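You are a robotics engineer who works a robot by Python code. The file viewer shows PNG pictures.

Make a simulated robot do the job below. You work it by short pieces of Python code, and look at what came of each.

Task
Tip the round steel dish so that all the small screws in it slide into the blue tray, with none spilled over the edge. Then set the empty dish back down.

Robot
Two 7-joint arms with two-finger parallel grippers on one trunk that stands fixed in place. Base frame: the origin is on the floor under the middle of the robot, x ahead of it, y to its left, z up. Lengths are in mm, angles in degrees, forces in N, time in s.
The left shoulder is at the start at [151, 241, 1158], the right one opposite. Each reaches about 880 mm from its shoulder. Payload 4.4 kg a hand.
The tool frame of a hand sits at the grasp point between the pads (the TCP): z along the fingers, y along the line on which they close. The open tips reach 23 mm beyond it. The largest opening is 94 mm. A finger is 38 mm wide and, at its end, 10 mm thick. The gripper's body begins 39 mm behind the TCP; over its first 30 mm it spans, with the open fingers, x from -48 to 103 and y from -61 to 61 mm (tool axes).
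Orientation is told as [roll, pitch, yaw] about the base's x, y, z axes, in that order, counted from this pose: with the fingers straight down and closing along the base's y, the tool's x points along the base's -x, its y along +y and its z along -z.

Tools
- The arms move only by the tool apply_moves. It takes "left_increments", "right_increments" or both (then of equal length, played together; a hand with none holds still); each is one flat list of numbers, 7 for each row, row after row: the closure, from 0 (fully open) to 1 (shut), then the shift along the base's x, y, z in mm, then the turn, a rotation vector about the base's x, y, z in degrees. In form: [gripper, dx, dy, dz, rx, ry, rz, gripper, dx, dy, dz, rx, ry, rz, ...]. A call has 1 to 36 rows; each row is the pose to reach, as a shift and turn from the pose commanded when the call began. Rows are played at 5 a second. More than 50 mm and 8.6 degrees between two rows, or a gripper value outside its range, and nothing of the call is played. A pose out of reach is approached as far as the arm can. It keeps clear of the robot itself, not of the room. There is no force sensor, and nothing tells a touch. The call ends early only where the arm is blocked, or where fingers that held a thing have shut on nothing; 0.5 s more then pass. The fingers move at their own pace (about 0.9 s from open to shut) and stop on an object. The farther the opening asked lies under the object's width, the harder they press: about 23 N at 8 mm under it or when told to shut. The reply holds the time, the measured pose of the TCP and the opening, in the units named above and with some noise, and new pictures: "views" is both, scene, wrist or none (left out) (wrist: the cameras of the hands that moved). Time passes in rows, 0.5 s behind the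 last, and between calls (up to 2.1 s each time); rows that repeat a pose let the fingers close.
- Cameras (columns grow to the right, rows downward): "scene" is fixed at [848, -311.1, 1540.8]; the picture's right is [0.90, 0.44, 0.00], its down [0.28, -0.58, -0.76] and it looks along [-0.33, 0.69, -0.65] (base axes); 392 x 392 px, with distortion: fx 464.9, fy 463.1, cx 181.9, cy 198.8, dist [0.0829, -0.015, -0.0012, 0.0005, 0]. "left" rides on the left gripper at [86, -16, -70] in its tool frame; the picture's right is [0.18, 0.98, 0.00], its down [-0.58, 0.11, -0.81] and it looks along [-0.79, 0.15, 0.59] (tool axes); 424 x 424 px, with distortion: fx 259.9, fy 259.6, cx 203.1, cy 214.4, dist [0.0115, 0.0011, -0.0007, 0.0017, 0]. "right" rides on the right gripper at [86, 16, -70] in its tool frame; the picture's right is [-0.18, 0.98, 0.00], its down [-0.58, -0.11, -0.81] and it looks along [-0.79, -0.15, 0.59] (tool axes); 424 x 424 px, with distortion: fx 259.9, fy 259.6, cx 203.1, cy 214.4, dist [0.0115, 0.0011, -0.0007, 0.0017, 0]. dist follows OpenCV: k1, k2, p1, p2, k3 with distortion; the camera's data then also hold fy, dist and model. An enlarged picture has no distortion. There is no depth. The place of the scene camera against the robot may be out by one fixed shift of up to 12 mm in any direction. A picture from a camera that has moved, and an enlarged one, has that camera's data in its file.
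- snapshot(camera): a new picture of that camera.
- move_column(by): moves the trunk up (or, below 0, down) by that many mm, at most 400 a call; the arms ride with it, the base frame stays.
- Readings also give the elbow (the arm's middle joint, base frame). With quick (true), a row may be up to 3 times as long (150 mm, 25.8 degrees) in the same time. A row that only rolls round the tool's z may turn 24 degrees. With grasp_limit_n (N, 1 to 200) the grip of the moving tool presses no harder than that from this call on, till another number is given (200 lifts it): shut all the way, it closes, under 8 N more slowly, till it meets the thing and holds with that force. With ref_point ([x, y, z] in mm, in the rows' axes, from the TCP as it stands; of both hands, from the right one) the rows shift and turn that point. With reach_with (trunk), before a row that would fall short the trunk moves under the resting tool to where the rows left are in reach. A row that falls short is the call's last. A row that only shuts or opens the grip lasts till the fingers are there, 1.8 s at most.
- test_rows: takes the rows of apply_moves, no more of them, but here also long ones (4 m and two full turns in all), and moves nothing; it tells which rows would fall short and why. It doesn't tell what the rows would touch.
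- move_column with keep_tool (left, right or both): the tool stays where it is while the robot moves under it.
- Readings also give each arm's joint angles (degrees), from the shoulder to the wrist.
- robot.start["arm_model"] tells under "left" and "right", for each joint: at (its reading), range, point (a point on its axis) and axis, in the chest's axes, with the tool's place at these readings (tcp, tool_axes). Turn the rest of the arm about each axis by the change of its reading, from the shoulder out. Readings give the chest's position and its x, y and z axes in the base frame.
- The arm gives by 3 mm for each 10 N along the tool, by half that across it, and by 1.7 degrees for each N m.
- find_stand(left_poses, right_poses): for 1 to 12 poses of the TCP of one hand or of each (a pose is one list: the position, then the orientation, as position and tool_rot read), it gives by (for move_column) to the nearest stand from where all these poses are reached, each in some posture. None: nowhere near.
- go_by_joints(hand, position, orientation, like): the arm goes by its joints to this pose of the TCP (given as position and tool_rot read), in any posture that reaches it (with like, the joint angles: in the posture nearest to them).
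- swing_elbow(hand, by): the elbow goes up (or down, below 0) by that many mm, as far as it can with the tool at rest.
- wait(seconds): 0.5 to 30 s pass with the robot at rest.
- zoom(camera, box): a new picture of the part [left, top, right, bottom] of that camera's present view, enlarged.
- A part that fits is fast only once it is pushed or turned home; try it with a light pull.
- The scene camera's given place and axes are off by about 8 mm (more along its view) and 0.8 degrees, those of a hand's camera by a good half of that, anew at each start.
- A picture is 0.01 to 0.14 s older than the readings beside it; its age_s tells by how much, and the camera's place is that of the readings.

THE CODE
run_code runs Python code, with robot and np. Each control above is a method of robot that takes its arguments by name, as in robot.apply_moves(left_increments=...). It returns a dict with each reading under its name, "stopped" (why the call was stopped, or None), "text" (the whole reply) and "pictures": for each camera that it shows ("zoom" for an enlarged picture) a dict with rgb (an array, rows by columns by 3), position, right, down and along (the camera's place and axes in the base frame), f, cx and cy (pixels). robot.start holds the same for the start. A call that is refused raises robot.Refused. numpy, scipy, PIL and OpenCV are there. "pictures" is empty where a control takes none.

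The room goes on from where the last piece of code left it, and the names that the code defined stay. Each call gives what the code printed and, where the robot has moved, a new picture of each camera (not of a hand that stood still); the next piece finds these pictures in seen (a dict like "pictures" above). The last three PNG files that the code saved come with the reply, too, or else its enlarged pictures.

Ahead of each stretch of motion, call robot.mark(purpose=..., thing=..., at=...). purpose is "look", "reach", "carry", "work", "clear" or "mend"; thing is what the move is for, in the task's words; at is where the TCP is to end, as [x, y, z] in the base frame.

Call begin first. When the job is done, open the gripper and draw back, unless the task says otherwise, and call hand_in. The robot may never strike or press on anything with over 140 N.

Request:
begin()

```text
The code runs in /workdir/runs/start0.
time_s: 0.0
left_position: [404.4, 375.4, 1215.1]
left_tool_rot: [0.0, 0.1, 0.0]
left_width: 94.2
left_joint angles: [61.1, 132.9, -23.8, 130.4, -47.4, 85.8, -147.8]
left_elbow: [98.2, 542.3, 1382.2]
right_position: [573.9, -75.8, 1184.0]
right_tool_rot: [0.0, -0.1, 0.0]
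right_width: 94.1
right_joint angles: [105.8, 52.8, -53.4, 107.3, -76.2, 108.2, -98.7]
right_elbow: [494.9, -392.9, 1232.7]
trunk travel left (down, up): [-168.0, 221.0]
chest position: [111.1, -0.4, 1159.9]
chest axes: [[0.9509, 0.0, -0.3096], [0.0, 1.0, 0.0], [0.3096, 0.0, 0.9509]]
at 0 s; pictures: scene, right, left
```

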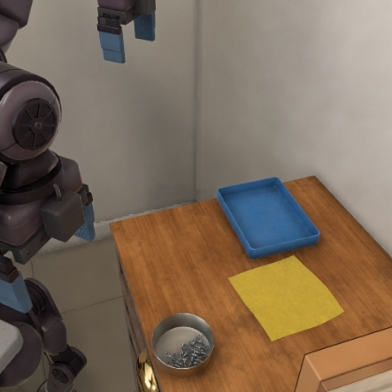

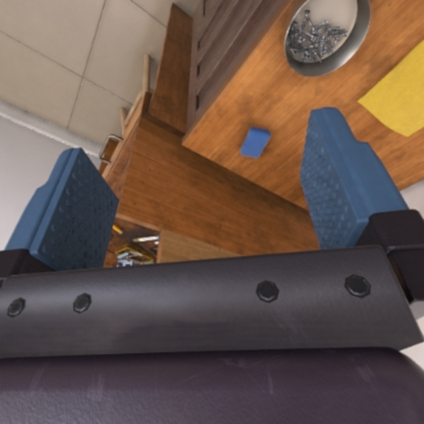

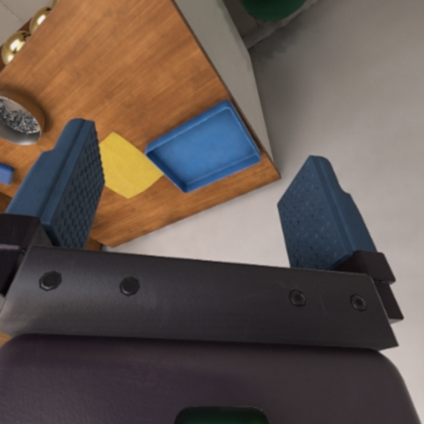

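```python
from PIL import Image
import cv2, json
S=robot.start
print({k:v for k,v in S.items() if k not in('pictures','text')})
for k,p in S['pictures'].items():
    print(k,{a:b for a,b in p.items() if a!='rgb'})
z1=robot.zoom(camera='scene',box=[135,295,230,390])
z2=robot.zoom(camera='scene',box=[205,160,335,290])
z3=robot.zoom(camera='scene',box=[0,0,392,392])
for z in (z1,z2,z3): print({a:b for a,b in z['pictures']['zoom'].items() if a!='rgb'}, z['pictures']['zoom']['rgb'].shape)
```

```text
{'stopped': None, 'time_s': 0.0, 'left_position': [404.4, 375.4, 1215.1], 'left_tool_rot': [0.0, 0.1, 0.0], 'left_width': 94.2, 'left_joint angles': [61.1, 132.9, -23.8, 130.4, -47.4, 85.8, -147.8], 'left_elbow': [98.2, 542.3, 1382.2], 'right_position': [573.9, -75.8, 1184.0], 'right_tool_rot': [0.0, -0.1, 0.0], 'right_width': 94.1, 'right_joint angles': [105.8, 52.8, -53.4, 107.3, -76.2, 108.2, -98.7], 'right_elbow': [494.9, -392.9, 1232.7], 'trunk travel left (down, up)': [-168.0, 221.0], 'chest position': [111.1, -0.4, 1159.9], 'chest axes': [[0.9509, 0.0, -0.3096], [0.0, 1.0, 0.0], [0.3096, 0.0, 0.9509]], 'arm_model': {'left': {'at': [61.1, 132.94, -23.77, 130.4, -47.38, 85.82, -147.85], 'range': [[-66.0, 170.0], [-23.0, 147.0], [-147.0, 147.0], [2.0, 144.0], [-164.0, 164.0], [-115.0, 115.0], [-172.0, 172.0]], 'point': [[20.0, 170.8, 0.0], [39.1, 241.4, 10.8], [-3.6, 331.1, 63.2], [-79.2, 539.8, 206.1], [18.5, 500.0, 252.0], [212.5, 375.2, 297.1], [229.5, 375.3, 244.9]], 'axis': [[0.0, -0.9553, -0.2955], [0.4832, -0.2587, 0.8364], [0.3804, -0.7984, -0.4668], [0.5268, 0.6019, -0.6001], [-0.8254, 0.5308, -0.1922], [0.5061, 0.8466, 0.165], [-0.3098, -0.0001, 0.9508]], 'slides': [False, False, False, False, False, False, False], 'tcp': [262.7, 375.3, 143.1], 'tool_axes': [[-0.9508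, 0.0001, -0.3098], [0.0, 1.0, 0.0001], [0.3098, 0.0001, -0.9508]]}, 'right': {'at': [105.81, 52.83, -53.36, 107.34, -76.19, 108.15, -98.66], 'range': [[-66.0, 170.0], [-23.0, 147.0], [-147.0, 147.0], [2.0, 144.0], [-164.0, 164.0], [-115.0, 115.0], [-172.0, 172.0]], 'point': [[20.0, -170.8, 0.0], [41.0, -236.6, 26.6], [128.9, -291.7, 69.7], [342.9, -394.2, 185.4], [373.8, -297.3, 239.2], [383.5, -76.7, 319.5], [400.5, -76.6, 267.2]], 'axis': [[0.0, -0.9553, 0.2955], [0.2724, -0.2843, -0.9192], [0.782, -0.4912, 0.3837], [-0.5532, -0.2632, 0.7904], [0.0412, 0.939, 0.3415], [-0.9401, 0.1523, -0.3051], [0.3088, 0.0005, -0.9511]], 'slides': [False, False, False, False, False, False, False], 'tcp': [433.5, -76.6, 165.4], 'tool_axes': [[-0.9511, 0.0017, -0.3088], [0.0015, 1.0, 0.001], [0.3088, 0.0005, -0.9511]]}}}
scene {'position': array([ 848. , -311.1, 1540.8]), 'right': array([0.899 , 0.4379, 0.    ]), 'down': array([ 0.2831, -0.5812, -0.7629]), 'along': array([-0.3341,  0.6859, -0.6465]), 'f': 464.9, 'cx': 181.9, 'cy': 198.8, 'fy': 463.1, 'dist': array([ 0.0829, -0.015 , -0.0012,  0.0005,  0.    ]), 'model': 'radial', 'age_s': 0.058}
right {'position': array([ 488.2,  -60.3, 1253.4]), 'right': array([ 1.836e-01,  9.830e-01, -7.000e-04]), 'down': array([ 0.5825, -0.1083,  0.8055]), 'along': array([ 0.7918, -0.1482, -0.5925]), 'f': 259.9, 'cx': 203.1, 'cy': 214.4, 'fy': 259.6, 'dist': array([ 0.0115,  0.0011, -0.0007,  0.0017,  0.    ]), 'model': 'radial', 'age_s': 0.048}
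left {'position': array([ 318.2,  358.6, 1283.7]), 'right': array([-1.857e-01,  9.826e-01,  5.000e-04]), 'down': array([0.5803, 0.1093, 0.807 ]), 'along': array([ 0.7929,  0.1502, -0.5905]), 'f': 259.9, 'cx': 203.1, 'cy': 214.4, 'fy': 259.6, 'dist': array([ 0.0115,  0.0011, -0.0007,  0.0017,  0.    ]), 'model': 'radial', 'age_s': 0.039}
{'position': array([ 848. , -311.1, 1540.8]), 'right': array([0.899 , 0.4379, 0.    ]), 'down': array([ 0.2831, -0.5812, -0.7629]), 'along': array([-0.3341,  0.6859, -0.6465]), 'f': 1925.9, 'cx': 193.4, 'cy': -396.4, 'age_s': 0.058} (392, 392, 3)
{'position': array([ 848. , -311.1, 1540.8]), 'right': array([0.899 , 0.4379, 0.    ]), 'down': array([ 0.2831, -0.5812, -0.7629]), 'along': array([-0.3341,  0.6859, -0.6465]), 'f': 1399.3, 'cx': -67.1, 'cy': 117.1, 'age_s': 0.058} (392, 392, 3)
{'position': array([ 848. , -311.1, 1540.8]), 'right': array([0.899 , 0.4379, 0.    ]), 'down': array([ 0.2831, -0.5812, -0.7629]), 'along': array([-0.3341,  0.6859, -0.6465]), 'f': 469.6, 'cx': 182.3, 'cy': 198.3, 'age_s': 0.058} (392, 392, 3)
at 0 s; pictures: 002_zoom.png, 003_zoom.png, 004_zoom.png
```

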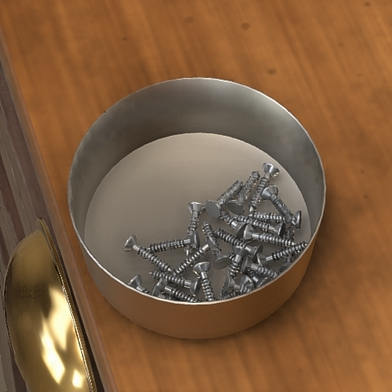

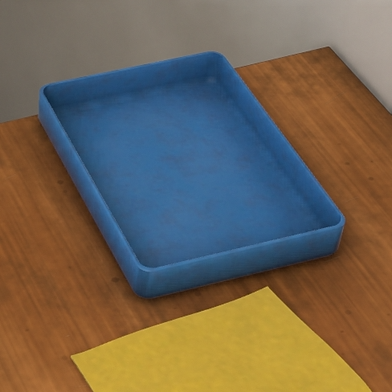

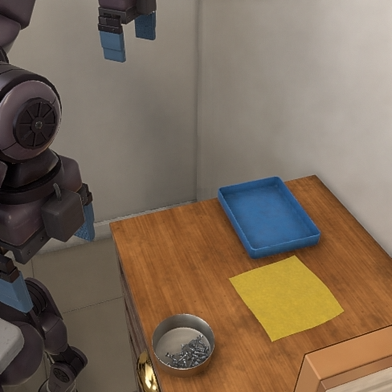

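```python
Z={}
Z['s_dish']=z1['pictures']['zoom'];Z['s_tray']=z2['pictures']['zoom'];Z['s_all']=z3['pictures']['zoom']
def zoom(name,cam,box):
    r=robot.zoom(camera=cam,box=box); Z[name]=r['pictures']['zoom']; print(name,{a:b for a,b in Z[name].items() if a!='rgb'},Z[name]['rgb'].shape); return Z[name]
def save(name,img,s=2):
    if isinstance(img,dict): img=img['rgb']
    Image.fromarray(np.asarray(img,np.uint8)).resize((img.shape[1]*s,img.shape[0]*s),Image.BICUBIC).save(name+'.png')
zoom('r_dish','right',[270,0,390,120]); zoom('l_tray','left',[130,75,290,235]); zoom('l_dish','left',[0,60,120,180])
for n in ('r_dish','l_tray','l_dish'): save(n,Z[n])
```

```text
r_dish {'position': array([ 488.2,  -60.3, 1253.4]), 'right': array([ 1.836e-01,  9.830e-01, -7.000e-04]), 'down': array([ 0.5825, -0.1083,  0.8055]), 'along': array([ 0.7918, -0.1482, -0.5925]), 'f': 927.8, 'cx': -235.3, 'cy': 757.4, 'age_s': 0.048} (424, 424, 3)
l_tray {'position': array([ 318.2,  358.6, 1283.7]), 'right': array([-1.857e-01,  9.826e-01,  5.000e-04]), 'down': array([0.5803, 0.1093, 0.807 ]), 'along': array([ 0.7929,  0.1502, -0.5905]), 'f': 689.6, 'cx': 194.1, 'cy': 368.8, 'age_s': 0.039} (424, 424, 3)
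l_dish {'position': array([ 318.2,  358.6, 1283.7]), 'right': array([-1.857e-01,  9.826e-01,  5.000e-04]), 'down': array([0.5803, 0.1093, 0.807 ]), 'along': array([ 0.7929,  0.1502, -0.5905]), 'f': 921.4, 'cx': 717.4, 'cy': 545.0, 'age_s': 0.039} (424, 424, 3)
at 0 s; pictures: r_dish.png, l_tray.png, l_dish.png
```

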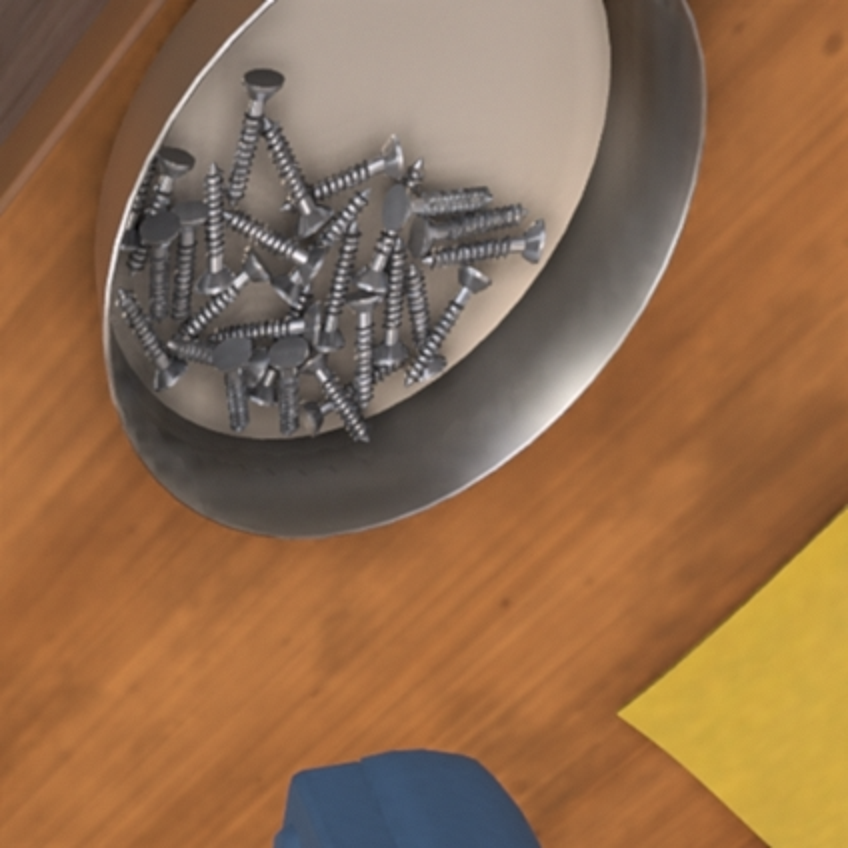

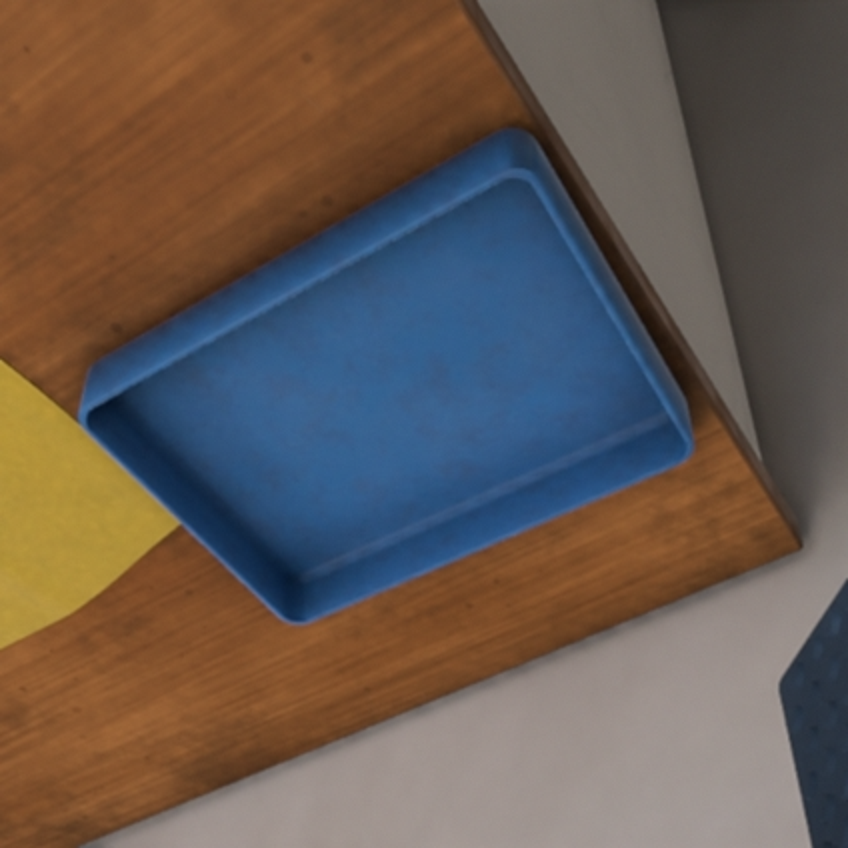

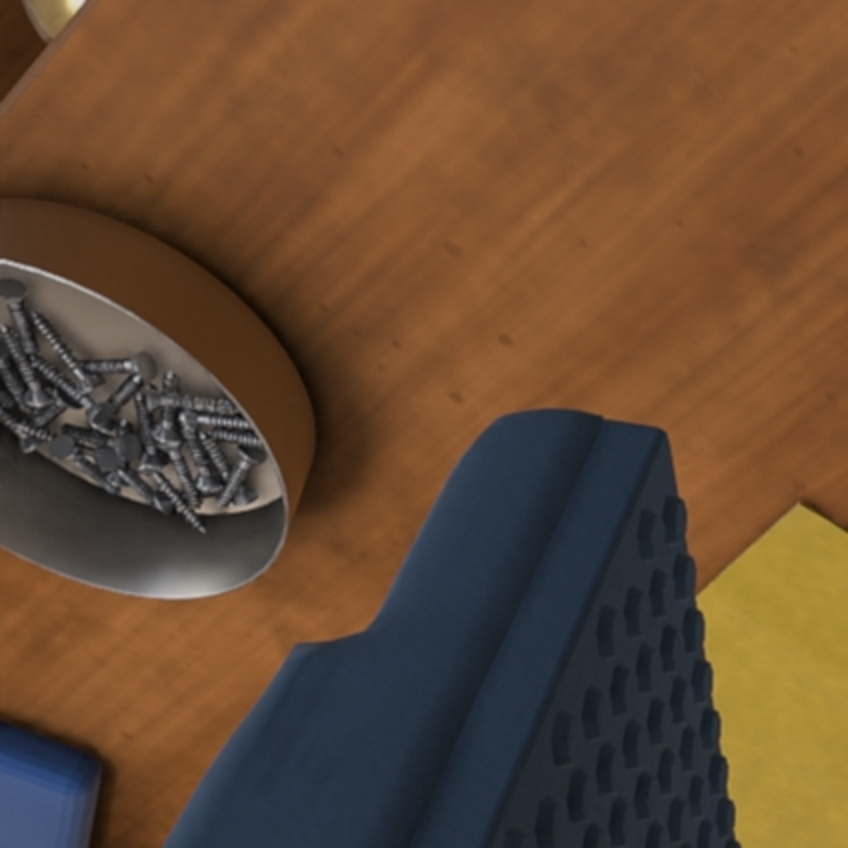

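```python
def ray(p,u,v):
    if 'dist' in p:
        K=np.array([[p['f'],0,p['cx']],[0,p['fy'],p['cy']],[0,0,1]])
        x,y=cv2.undistortPoints(np.array([[[u,v]]],float),K,np.array(p['dist']))[0,0]
    else: x=(u-p['cx'])/p['f'];y=(v-p['cy'])/p['f']
    d=np.array(p['along'])+x*np.array(p['right'])+y*np.array(p['down'])
    return np.array(p['position'],float),d/np.linalg.norm(d)
def tri(*rs):
    A=np.zeros((3,3));b=np.zeros(3)
    for o,d in rs:
        M=np.eye(3)-np.outer(d,d);A+=M;b+=M@o
    x=np.linalg.solve(A,b)
    return x.round(1),[round(np.linalg.norm(np.cross(x-o,d)),1) for o,d in rs]
def onz(p,u,v,z):
    o,d=ray(p,u,v);return o+d*(z-o[2])/d[2]
def proj(p,X):
    X=np.atleast_2d(X)-p['position']
    x=X@p['right']/(X@p['along']);y=X@p['down']/(X@p['along'])
    if 'dist' in p:
        k1,k2,p1,p2,k3=p['dist'];r2=x*x+y*y;s=1+k1*r2+k2*r2*r2
        x,y=x*s+2*p1*x*y+p2*(r2+2*x*x),y*s+p1*(r2+2*y*y)+2*p2*x*y
    return np.c_[p['cx']+p['f']*x,p['cy']+p.get('fy',p['f'])*y]
st=Z['s_tray'];lt=Z['l_tray']
print('cloth near-left',tri(ray(st,71,355),ray(Z['r_dish'],309,356.5),ray(Z['l_dish'],400,251.5)))
print('cloth near-left s,r',tri(ray(st,71,355),ray(Z['r_dish'],309,356.5)))
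print('cloth near-left l,r',tri(ray(Z['r_dish'],309,356.5),ray(Z['l_dish'],400,251.5)))
print('table corner',tri(ray(st,329,46),ray(lt,401,273)))
for a,b in [((42,88),(263,86)),((220,53),(345,228)),((344,221),(149,312)),((143,271),(41,208))]:
    print('tray',tri(ray(st,*a),ray(lt,*b)))
print('screw tip',tri(ray(Z['s_dish'],306,243),ray(Z['r_dish'],183,220),ray(Z['l_dish'],103,266)))
print('screw head',tri(ray(Z['s_dish'],130,243),ray(Z['r_dish'],132,39),ray(Z['l_dish'],5,144)))
save('s_dish',Z['s_dish']);save('s_tray',st)
save('r0',S['pictures']['right'])
```

```text
cloth near-left (array([706.8, 200. , 856.2]), [np.float64(43.9), np.float64(80.8), np.float64(55.1)])
cloth near-left s,r (array([700.5, 113.1, 973. ]), [np.float64(29.7), np.float64(29.7)])
cloth near-left l,r (array([824.9, 203.7, 701.8]), [np.float64(35.8), np.float64(35.8)])
table corner (array([737.8, 636. , 845. ]), [np.float64(8.9), np.float64(8.9)])
tray (array([561. , 453.3, 875.9]), [np.float64(6.2), np.float64(6.2)])
tray (array([668.8, 550.9, 875.2]), [np.float64(7.7), np.float64(7.7)])
tray (array([798.5, 411.2, 874.2]), [np.float64(6.9), np.float64(6.9)])
tray (array([691.9, 312.3, 873. ]), [np.float64(5.0), np.float64(5.0)])
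screw tip (array([700.4,  81.2, 849.5]), [np.float64(6.6), np.float64(7.6), np.float64(2.7)])
screw head (array([634.8,  54. , 843.6]), [np.float64(7.0), np.float64(8.0), np.float64(2.7)])
at 0 s; pictures: s_dish.png, s_tray.png, r0.png
```

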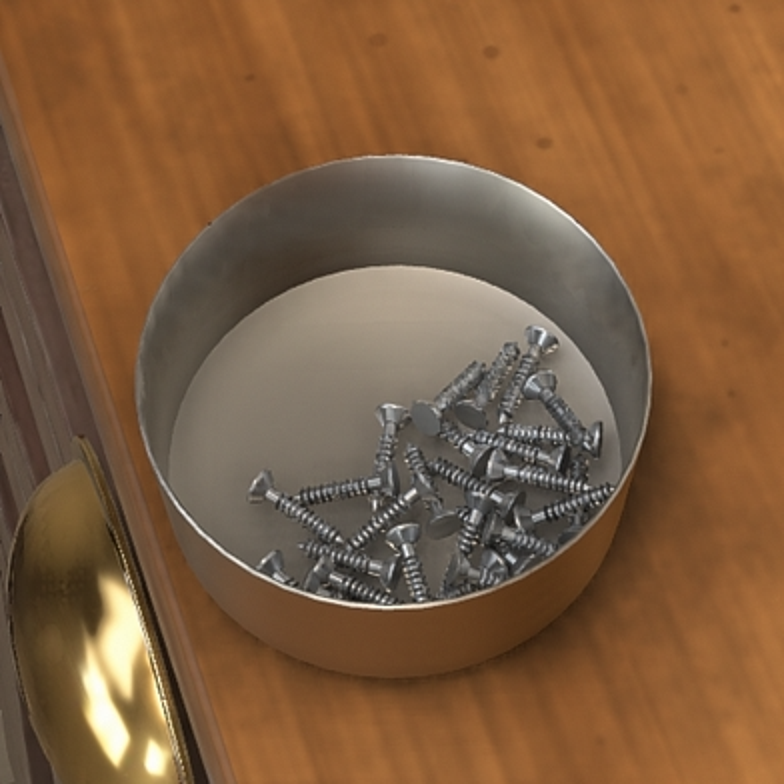

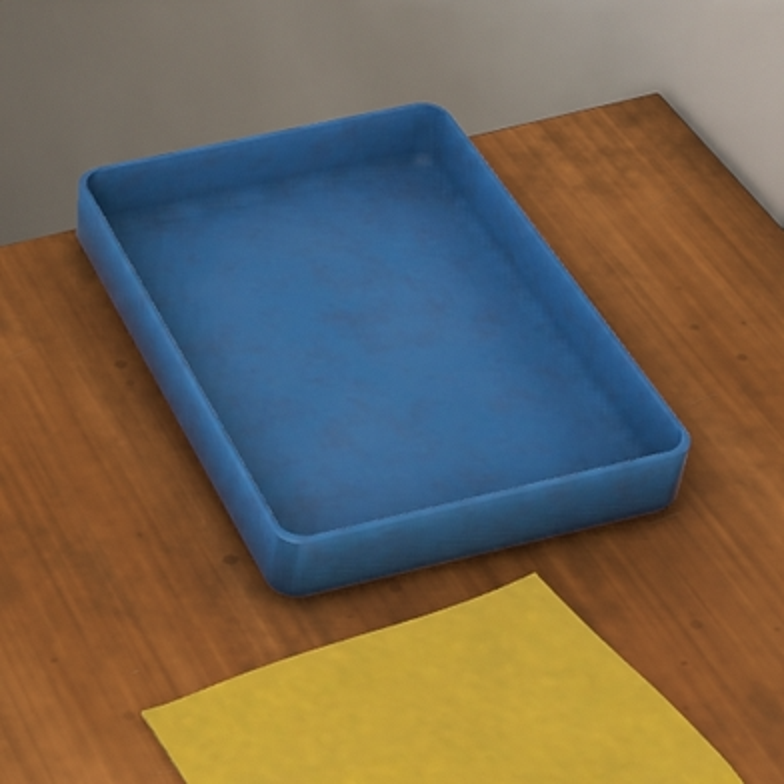

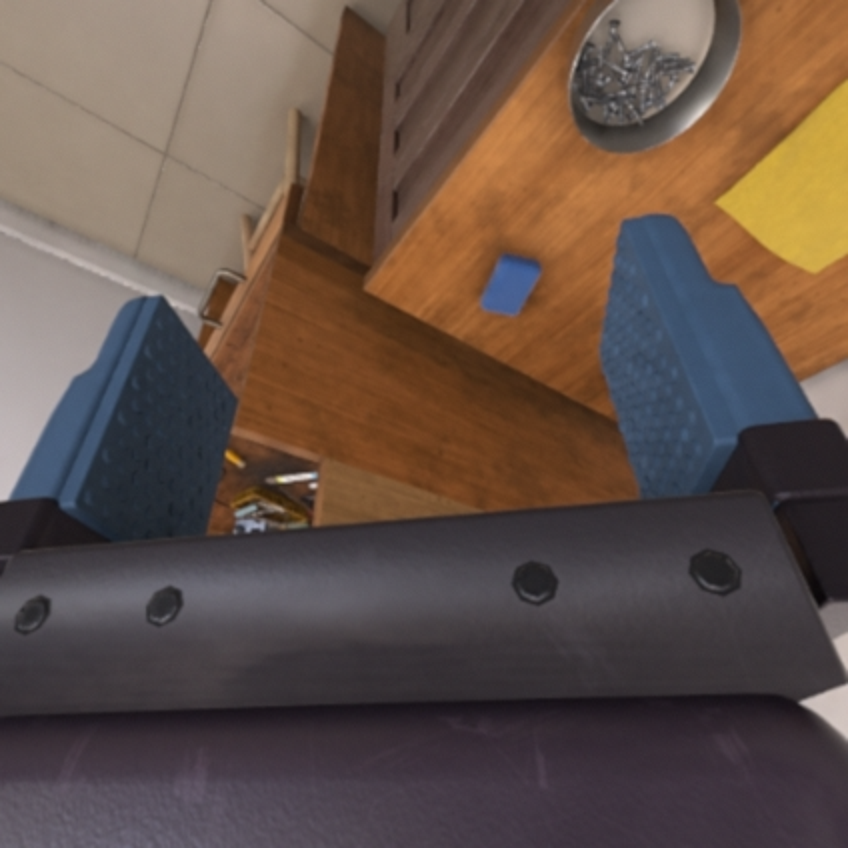

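```python
def plan(p,z,x0=300,x1=1200,y0=-350,y1=750,s=0.8):
    W=int((y1-y0)*s);H=int((x1-x0)*s)
    yy,xx=np.meshgrid(y1-np.arange(W)/s,x1-np.arange(H)/s)
    X=np.c_[xx.ravel(),yy.ravel(),np.full(xx.size,z)]
    uv=proj(p,X); bad=((X-p['position'])@p['along'])<10; uv[bad]=-1
    im=cv2.remap(np.asarray(p['rgb'],np.uint8),uv[:,0].reshape(H,W).astype('f'),uv[:,1].reshape(H,W).astype('f'),cv2.INTER_LINEAR)
    g=100 if x1-x0>400 else 20
    for x in range(int(np.ceil(x0/g))*g,x1,g):
        cv2.line(im,(0,int((x1-x)*s)),(W,int((x1-x)*s)),(255,255,255),1);cv2.putText(im,str(x),(0,int((x1-x)*s)-2),0,0.4,(255,255,0))
    for y in range(int(np.ceil(y0/g))*g,y1,g):
        cv2.line(im,(int((y1-y)*s),0),(int((y1-y)*s),H),(255,255,255),1);cv2.putText(im,str(y),(int((y1-y)*s)+2,10),0,0.4,(255,255,0))
    return im
for k in ('scene','right','left'): save('plan_'+k,plan(S['pictures'][k],843),1)
print('cloth NL',tri(ray(st,71,355),ray(Z['l_dish'],400,251.5)))
print('cloth NR',tri(ray(Z['s_all'],273,341),ray(Z['r_dish'],309,356.5)))
print('cloth FR',tri(ray(Z['s_all'],344,311),ray(S['pictures']['right'],407,136),ray(S['pictures']['left'],128,198)))
print('screw tip',tri(ray(Z['r_dish'],183,220),ray(Z['l_dish'],103,266)))
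print('screw head',tri(ray(Z['r_dish'],132,39),ray(Z['l_dish'],5,144)))
```

```text
cloth NL (array([668.8, 246.8, 847.7]), [np.float64(5.2), np.float64(5.2)])
cloth NR (array([786.4, 163.5, 826.1]), [np.float64(7.3), np.float64(7.3)])
cloth FR (array([877.9, 266.6, 839.7]), [np.float64(10.9), np.float64(9.2), np.float64(5.3)])
screw tip (array([698.2,  78.5, 848.9]), [np.float64(4.6), np.float64(4.6)])
screw head (array([632.2,  51.3, 843.6]), [np.float64(4.8), np.float64(4.8)])
at 0 s; pictures: plan_scene.png, plan_right.png, plan_left.png
```

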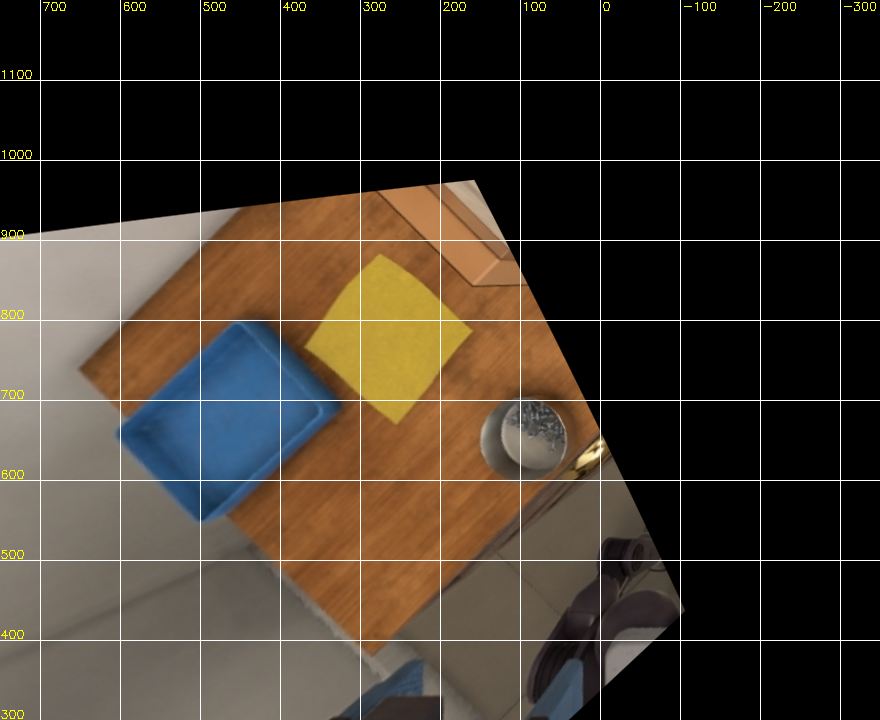

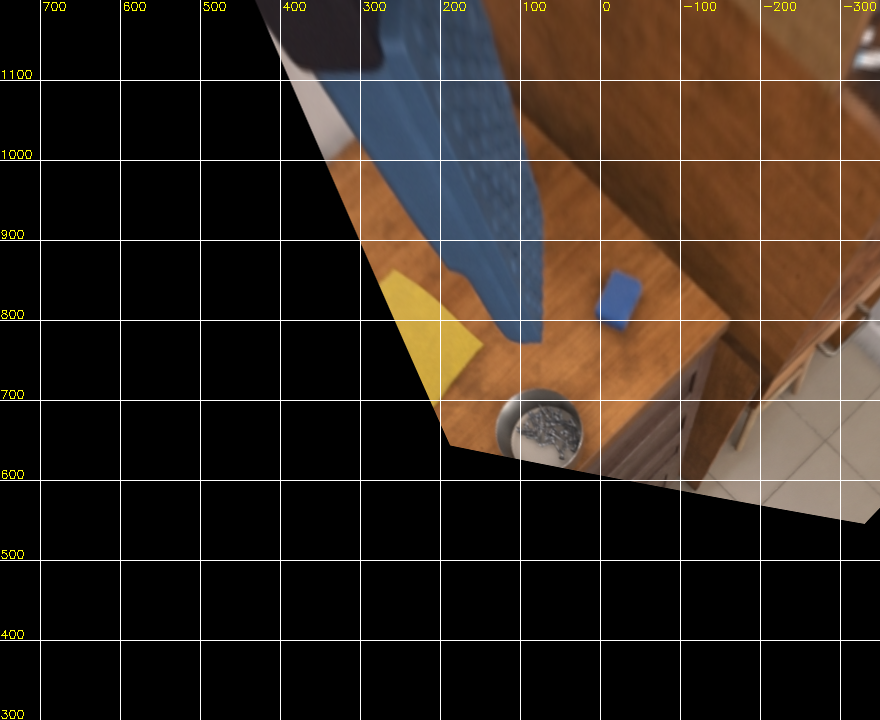

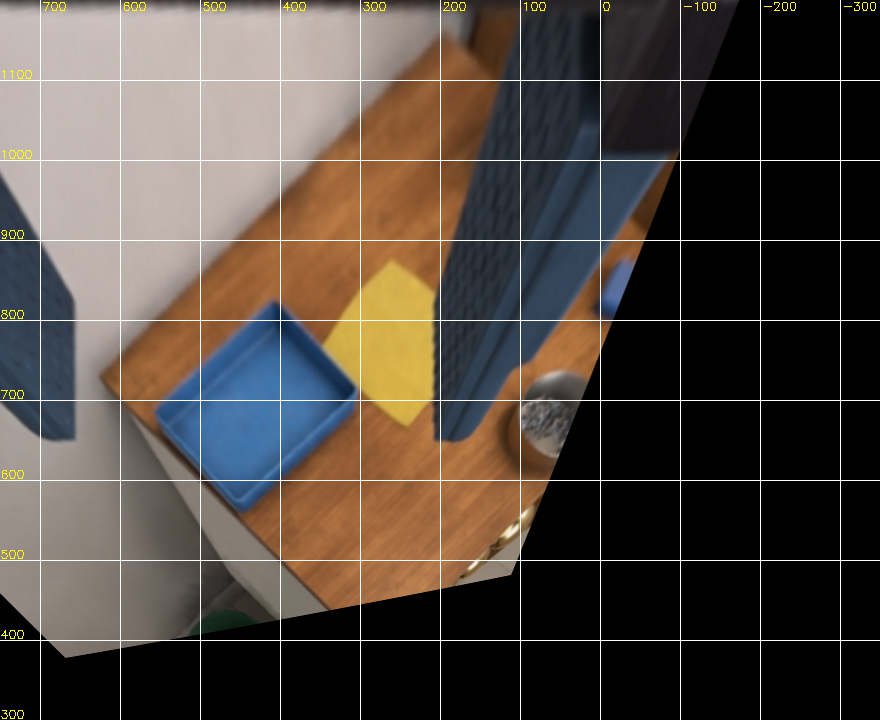

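```python
zoom('s_fing','scene',[85,0,170,85]); zoom('s_cloth','scene',[220,235,350,365]); zoom('l_cloth','left',[80,115,180,215])
for n in ('s_fing','s_cloth','l_cloth'): save(n,Z[n])
sc=S['pictures']['scene']
print('floor/wall',onz(sc,100,238,0),onz(sc,40,254,0),onz(sc,150,222,0))
```

```text
s_fing {'position': array([ 848. , -311.1, 1540.8]), 'right': array([0.899 , 0.4379, 0.    ]), 'down': array([ 0.2831, -0.5812, -0.7629]), 'along': array([-0.3341,  0.6859, -0.6465]), 'f': 2162.0, 'cx': 446.7, 'cy': 916.0, 'age_s': 0.058} (392, 392, 3)
s_cloth {'position': array([ 848. , -311.1, 1540.8]), 'right': array([0.899 , 0.4379, 0.    ]), 'down': array([ 0.2831, -0.5812, -0.7629]), 'along': array([-0.3341,  0.6859, -0.6465]), 'f': 1410.4, 'cx': -113.4, 'cy': -109.4, 'age_s': 0.058} (392, 392, 3)
l_cloth {'position': array([ 318.2,  358.6, 1283.7]), 'right': array([-1.857e-01,  9.826e-01,  5.000e-04]), 'down': array([0.5803, 0.1093, 0.807 ]), 'along': array([ 0.7929,  0.1502, -0.5905]), 'f': 1102.5, 'cx': 522.0, 'cy': 421.1, 'age_s': 0.039} (424, 424, 3)
floor/wall [-1.66606986e+02  9.02302609e+02 -2.27373675e-13] [-349.94025308  702.03660242    0.        ] [ -10.68003725 1099.28097698    0.        ]
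at 0 s; pictures: s_fing.png, s_cloth.png, l_cloth.png
```

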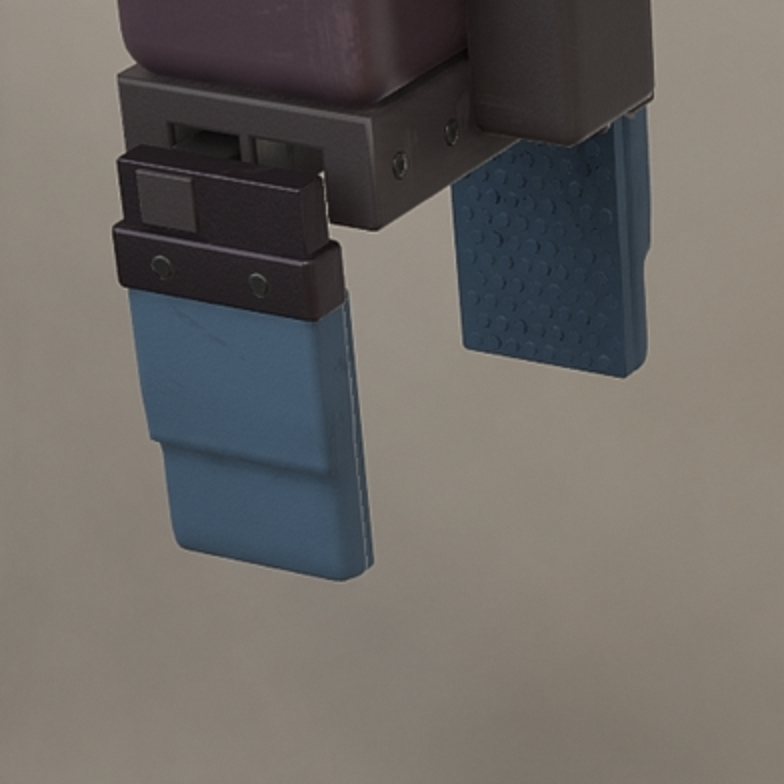

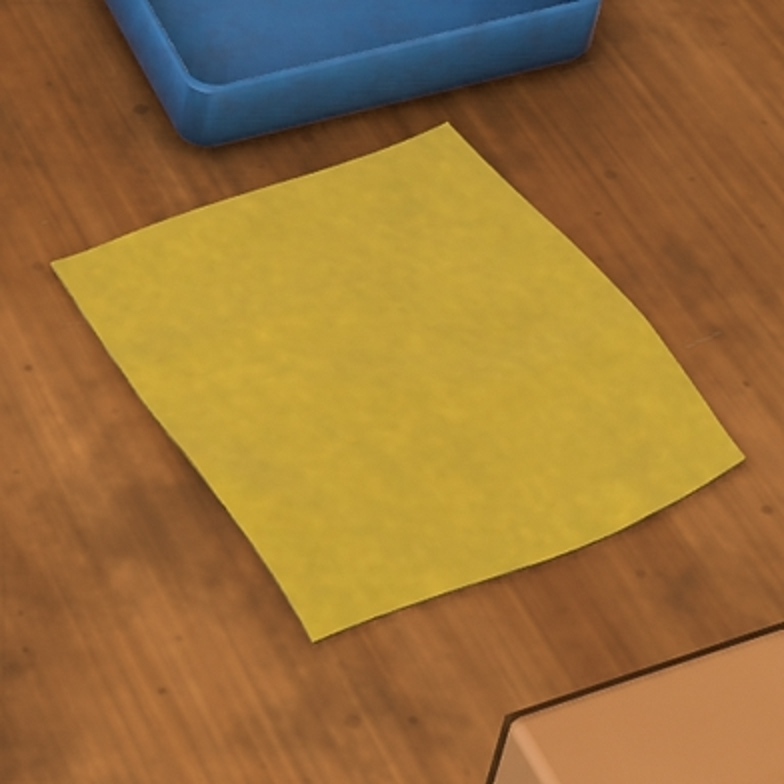

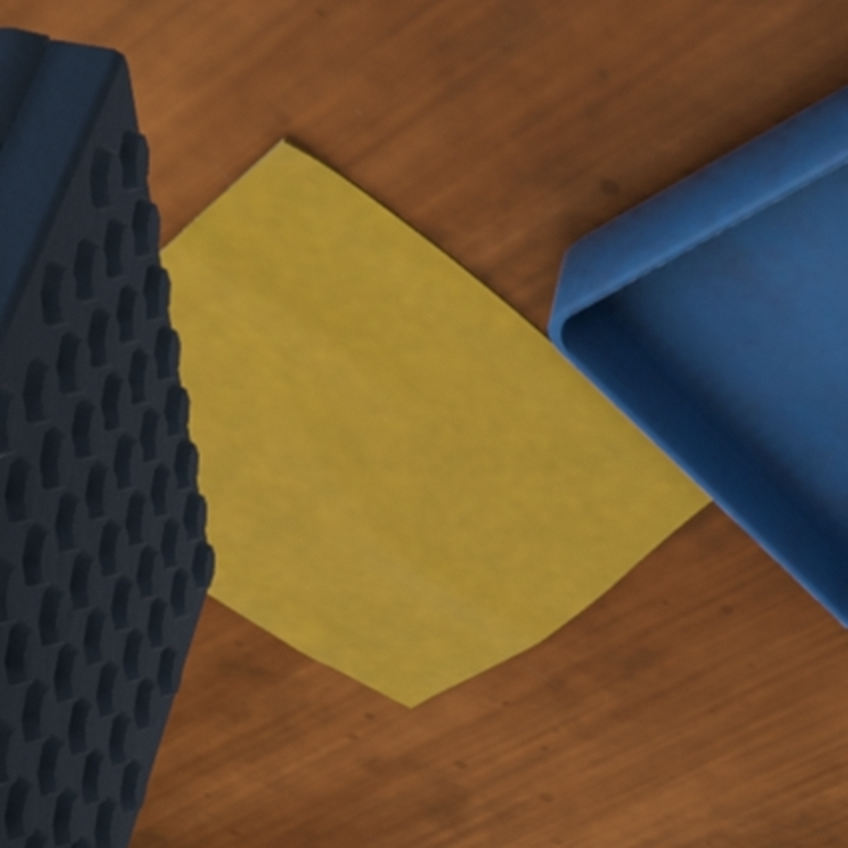

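```python
zoom('r_cloth','right',[324,50,424,150]); zoom('l_fingA','left',[0,100,170,270]); zoom('l_fingB','left',[250,130,420,300])
for n in ('r_cloth','l_fingA','l_fingB'): save(n,Z[n])
```

```text
r_cloth {'position': array([ 488.2,  -60.3, 1253.4]), 'right': array([ 1.836e-01,  9.830e-01, -7.000e-04]), 'down': array([ 0.5825, -0.1083,  0.8055]), 'along': array([ 0.7918, -0.1482, -0.5925]), 'f': 1109.9, 'cx': -508.2, 'cy': 695.3, 'age_s': 0.048} (424, 424, 3)
l_fingA {'position': array([ 318.2,  358.6, 1283.7]), 'right': array([-1.857e-01,  9.826e-01,  5.000e-04]), 'down': array([0.5803, 0.1093, 0.807 ]), 'along': array([ 0.7929,  0.1502, -0.5905]), 'f': 648.6, 'cx': 505.7, 'cy': 284.9, 'age_s': 0.039} (424, 424, 3)
l_fingB {'position': array([ 318.2,  358.6, 1283.7]), 'right': array([-1.857e-01,  9.826e-01,  5.000e-04]), 'down': array([0.5803, 0.1093, 0.807 ]), 'along': array([ 0.7929,  0.1502, -0.5905]), 'f': 648.6, 'cx': -113.7, 'cy': 210.2, 'age_s': 0.039} (424, 424, 3)
at 0 s; pictures: r_cloth.png, l_fingA.png, l_fingB.png
```

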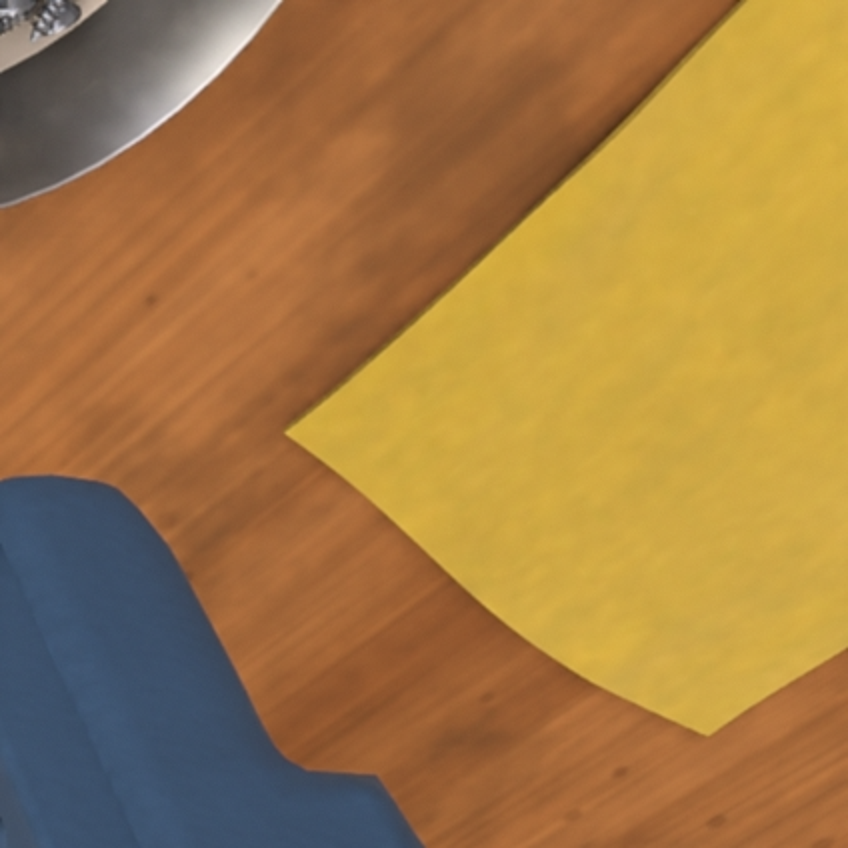

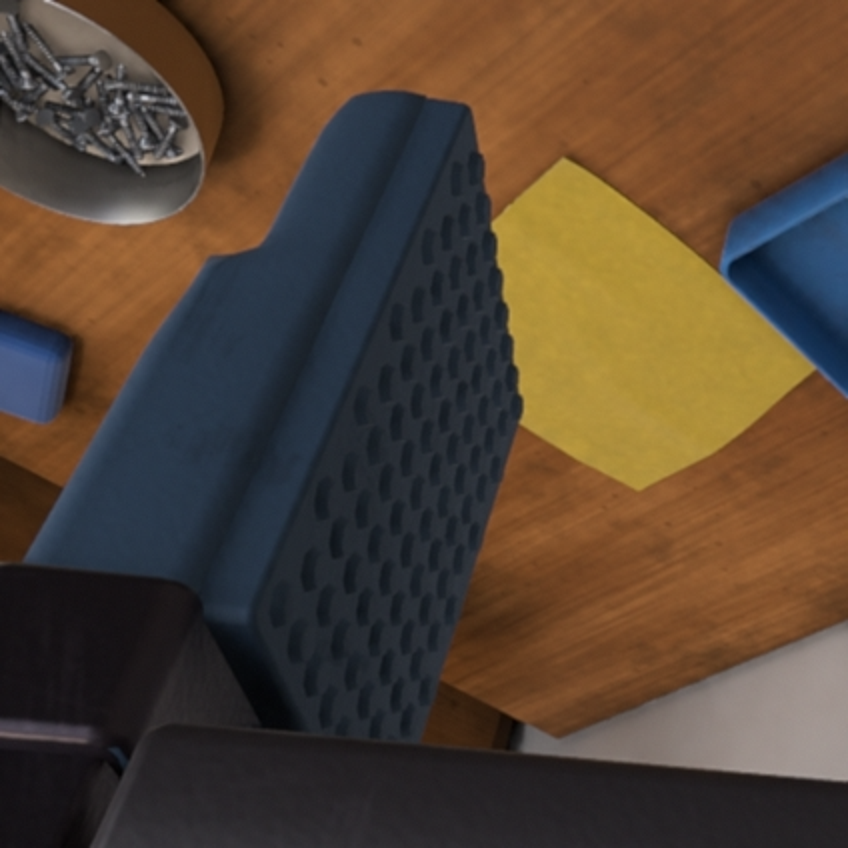

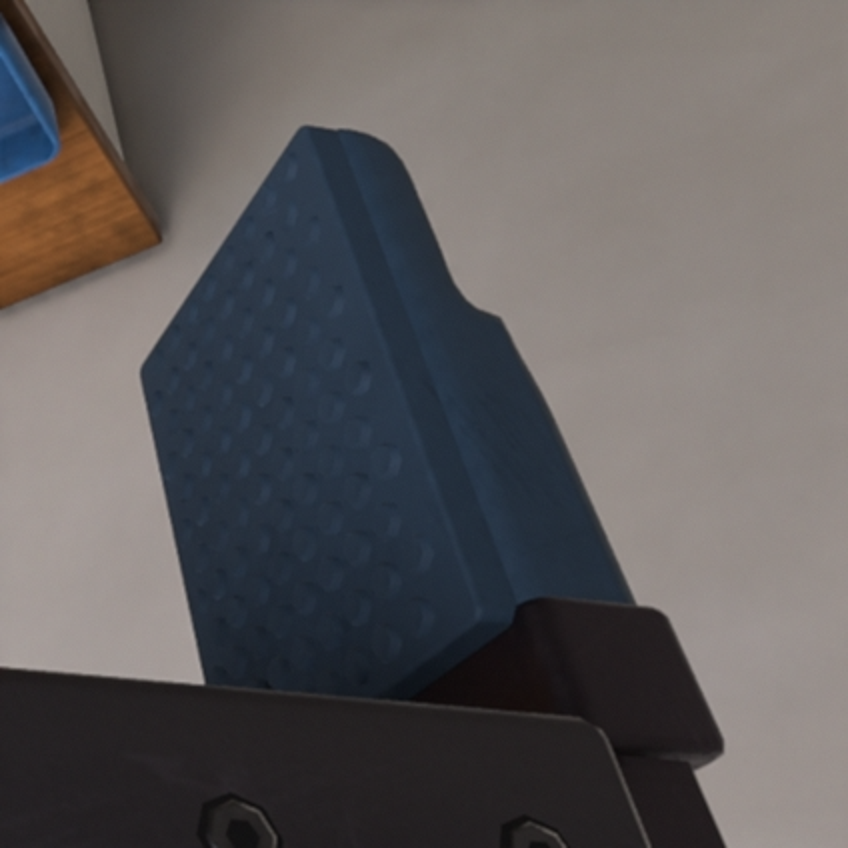

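```python
from scipy.spatial.transform import Rotation as Rot
from scipy.optimize import least_squares
np.set_printoptions(precision=2,suppress=True,linewidth=160)
R0=np.diag([-1.,1,-1])
def Rtool(rpy): return Rot.from_euler('xyz',rpy,degrees=True).as_matrix()@R0
def rpy(R): return Rot.from_matrix(R@R0).as_euler('xyz',degrees=True)
def corr(p,e):
    C=np.c_[p['right'],p['down'],p['along']]
    q=dict(p);q['position']=np.array(p['position'])+C@e[:3]
    C2=C@Rot.from_rotvec(np.radians(e[3:])).as_matrix()
    q['right'],q['down'],q['along']=C2.T
    return q
h=lambda u,v:((u+.5)/2-.5,(v+.5)/2-.5)
PL=np.array(S['left_position']);RL=Rtool(S['left_tool_rot'])
known=[('l_fingA',(470,104),(1,-1)),('l_fingA',(520,418),(-1,-1)),('l_fingB',(302,125),(1,1)),('l_fingB',(140,371),(-1,1)),
       ('s_fing',(463,349),(1,1)),('s_fing',(625,379),(-1,1)),('s_fing',(375,567),(-1,-1))]
pts={ # name:(on table?, obs)
'cNL':(0,[('s_cloth',(51,263)),('l_cloth',(284,140)),('l_dish',(800,503)),('s_tray',(142,711))]),
'cNR':(0,[('s_cloth',(312,641)),('r_cloth',(285,432))]),
'cFR':(0,[('s_cloth',(745,458)),('r_cloth',(709,736)),('l_cloth',(411,708))]),
'k1':(1,[('s_cloth',(141,108)),('l_cloth',(610,187))]),
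'k2':(1,[('s_cloth',(162,690)),('r_cloth',(151,300))]),
'k3':(1,[('s_cloth',(766,509)),('r_cloth',(620,772))]),
'k4':(1,[('s_dish',(544,143)),('r_dish',(833,43)),('l_dish',(457,397))]),
'k5':(1,[('s_dish',(491,52)),('l_dish',(506,339))]),
'k6':(1,[('s_dish',(378,40)),('l_dish',(453,248))]),
'tc':(1,[('s_tray',(658,93)),('l_tray',(801,546))]),
'tip':(0,[('s_dish',(613,486)),('r_dish',(367,441)),('l_dish',(206,532))]),
}
rim=[('s_dish',q) for q in [(394,156),(300,171),(209,225),(152,310),(137,390),(160,478),(230,556),(300,592),(390,606),(480,592),(560,551),(622,482),(651,380),(630,287),(570,211),(490,169)]]+\
    [('r_dish',q) for q in [(270,2),(200,76),(150,165),(118,250),(107,330),(125,428),(200,512),(300,538),(400,520),(500,466),(600,372),(670,250),(705,120),(690,10)]]+\
    [('l_dish',q) for q in [(2,262),(100,296),(200,365),(265,445),(287,510),(255,577),(175,598),(80,582),(2,547)]]
flo=[('s_dish',q) for q in [(397,265),(300,285),(220,345),(175,430),(500,287),(580,355),(618,440)]]+[('r_dish',q) for q in [(606,20),(609,90),(580,195),(500,320),(400,403),(270,438),(180,410)]]
bot=[('s_dish',q) for q in [(395,678),(300,660),(490,660),(240,624),(560,615)]]+[('l_dish',q) for q in [(20,199),(100,212),(200,265),(280,350),(314,430)]]
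def circ_res(p,uv,c,r):
    o,d=ray(p,*h(*uv));t=(c[2]-o[2])/d[2];X=o+t*d
    return np.hypot(*(X[:2]-c[:2]))-r
names=list(pts)
def unpack(x): return {'s':x[0:6],'l':x[6:12],'r':x[12:18]},x[18],x[19:26],x[26:28],x[28:].reshape(-1,3)
def res(x):
    E,zt,D,F,X=unpack(x);C={k:corr(p,E[k[0]]) for k,p in Z.items()};r=[]
    r+=list(E['s'][:3]/7)+list(E['s'][3:]/.5)
    for k in 'lr': r+=list(E[k][:3]/2.7)+list(E[k][3:]/.3)
    r+=[(F[0]-18.5)/.7,(F[1]-23)/.5]
    for n,uv,(a,b) in known:
        r+=list((proj(C[n],PL+RL@[a*F[0],b*47.1,F[1]])[0]-h(*uv))/(2.5))
    for nm,Xi in zip(names,X):
        if pts[nm][0]: r.append((Xi[2]-zt)/.4)
        for n,uv in pts[nm][1]: r+=list((proj(C[n],Xi)[0]-h(*uv))/.8)
    r+=[circ_res(C[n],uv,np.array([D[0],D[1],zt+D[2]]),D[3])/.6 for n,uv in rim]
    r+=[circ_res(C[n],uv,np.array([D[0],D[1],zt+D[4]]),D[5])/.6 for n,uv in flo]
    r+=[circ_res(C[n],uv,np.array([D[0],D[1],zt]),D[6])/.8 for n,uv in bot]
    r.append((D[4]-2)/2)
    return np.array(r)
X0=[tri(*[ray(Z[n],*h(*uv)) for n,uv in pts[k][1]])[0] for k in names]
x0=np.r_[np.zeros(18),843,657,72,40,50,2,47,48,19,23,np.ravel(X0)]
sol=least_squares(res,x0);E,zt,D,F,X=unpack(sol.x)
sd=np.sqrt(np.diag(np.linalg.inv(sol.jac.T@sol.jac)))
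print(E,zt,D,F,sd[18:26],2*sol.cost,len(sol.fun));print(dict(zip(names,X)));print(sol.fun.round(1))
C={k:corr(p,E[k[0]]) for k,p in Z.items()}
for a,b in [((42,88),(263,86)),((220,53),(345,228)),((344,221),(149,312)),((143,271),(41,208))]:
    print('tray',tri(ray(C['s_tray'],*a),ray(C['l_tray'],*b)))
```

```text
{'s': array([ 2.65,  3.46, 10.68, -0.33, -0.79,  0.42]), 'l': array([ 2.37,  0.2 , -2.15,  0.25, -0.33, -0.05]), 'r': array([ 2.34,  1.04,  3.59, -0.23, -0.11,  0.23])} 840.1273053543464 [654.17  68.14  34.75  49.63   3.34  44.59  44.46] [18.65 22.96] [2.07 1.68 1.7  0.42 0.26 0.87 0.45 0.39] 44.789058618942704 159
{'cNL': array([663.69, 240.8 , 843.37]), 'cNR': array([778.42, 148.65, 841.5 ]), 'cFR': array([872.73, 260.81, 842.82]), 'k1': array([665.23, 316.54, 840.32]), 'k2': array([746.24, 117.19, 840.13]), 'k3': array([882.18, 247.36, 840.21]), 'k4': array([648.51, 151.78, 839.95]), 'k5': array([628.22, 168.44, 839.99]), 'k6': array([604.42, 160.67, 839.95]), 'tc': array([729.51, 627.06, 840.11]), 'tip': array([697.89,  76.9 , 851.58])}
[ 0.4  0.5  1.5 -0.7 -1.6  0.8  0.9  0.1 -0.8  0.8 -1.1 -0.2  0.9  0.4  1.3 -0.8 -0.4  0.8  0.2 -0.1  0.1  0.4  0.7 -0.4 -0.1 -0.3 -0.5  0.2 -0.2  0.  -0.3
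  0.1  0.  -0.5  0.2 -0.4  0.1 -0.1 -0.1  0.1 -0.2  0.4 -0.2  0.3  0.2  0.1 -0.3 -0.5 -0.5  0.1  0.5  0.1  0.5  0.3  0.5  0.2 -0.4  0.  -0.2  0.4  0.3  0.1
  0.2  0.1  0.4  0.2 -0.1 -0.4 -0.1 -0.5 -0.   0.3 -0.2 -0.2 -0.4  0.2 -0.3 -0.4  0.  -0.4  0.3 -0.4 -0.5  0.  -0.1 -0.4  0.4  0.3  0.7  1.5  0.3  0.7 -0.8
 -1.6 -0.4 -0.5 -0.  -0.  -0.5 -0.   0.2 -0.1  0.  -0.3 -0.3 -0.1  0.1  0.4  0.7  1.3  0.7  0.1  0.5 -0.7 -0.3  0.   0.2 -0.2  0.1  0.3  0.   0.2 -0.9  0.2
  0.5 -0.1  0.7  0.2 -0.5 -0.2 -0.8 -0.8  0.1 -0.1  0.3  0.2 -0.5  0.1  0.4 -0.8  0.   0.5  0.6 -0.2 -0.3  0.5 -0.1 -0.7  0.3  0.4  0.6  0.6  0.7  0.2  0.1
 -0.7 -2.1 -0.   0.7]
tray (array([555.8, 448.7, 869.2]), [np.float64(0.7), np.float64(0.7)])
tray (array([662.2, 544.7, 869.6]), [np.float64(0.3), np.float64(0.3)])
tray (array([791.3, 405. , 869.7]), [np.float64(0.2), np.float64(0.2)])
tray (array([686.5, 306.7, 868.4]), [np.float64(0.9), np.float64(0.9)])
at 0 s; pictures: none, as the robot has not moved
```

```python
a=plan(C['s_dish'],846,590,720,0,130,5);b=plan(C['r_dish'],846,590,720,0,130,5)
save('pd',np.hstack([a,b]),1)
a=plan(C['s_tray'],869.5,530,830,280,580,2);b=plan(C['l_tray'],869.5,530,830,280,580,2)
save('pt',np.hstack([a,b]),1)
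cs=corr(sc,E['s'])
print('table corners',onz(cs,110,223,840),onz(cs,315,176,840),onz(cs,160,392,840),onz(corr(S['pictures']['right'],E['r']),182,145,840))
AM=S['arm_model']['left']
def fk(q,cp=S['chest position'],ca=S['chest axes']):
    R=np.eye(3);t=np.zeros(3);P=[]
    for i in range(7):
        p=np.array(AM['point'][i]);ax=np.array(AM['axis'][i]);P.append(R@p+t)
        Ri=Rot.from_rotvec(ax/np.linalg.norm(ax)*np.radians(q[i]-AM['at'][i])).as_matrix()
        t=t+R@(p-Ri@p);R=R@Ri
    Cx=np.array(ca).T
    return Cx@(R@AM['tcp']+t)+cp,Cx@R@np.array(AM['tool_axes']).T,np.array(P)@Cx.T+cp
print(fk(AM['at']))
```

```text
table corners [376.98 275.26 840.  ] [731.77 625.03 840.  ] [652.63  -7.96 840.  ] [ 811.56 -161.34  840.  ]
(array([ 405.21,  374.9 , 1214.64]), array([[-1.,  0.,  0.],
       [ 0.,  1.,  0.],
       [-0.,  0., -1.]]), array([[ 130.12,  170.4 , 1153.71],
       [ 151.62,  241.  , 1158.06],
       [ 127.24,  330.7 , 1221.11],
       [  99.6 ,  539.4 , 1380.4 ],
       [ 206.71,  499.6 , 1393.8 ],
       [ 405.15,  374.8 , 1376.62],
       [ 405.15,  374.9 , 1321.72]]))
at 0 s; pictures: pd.png, pt.png
```

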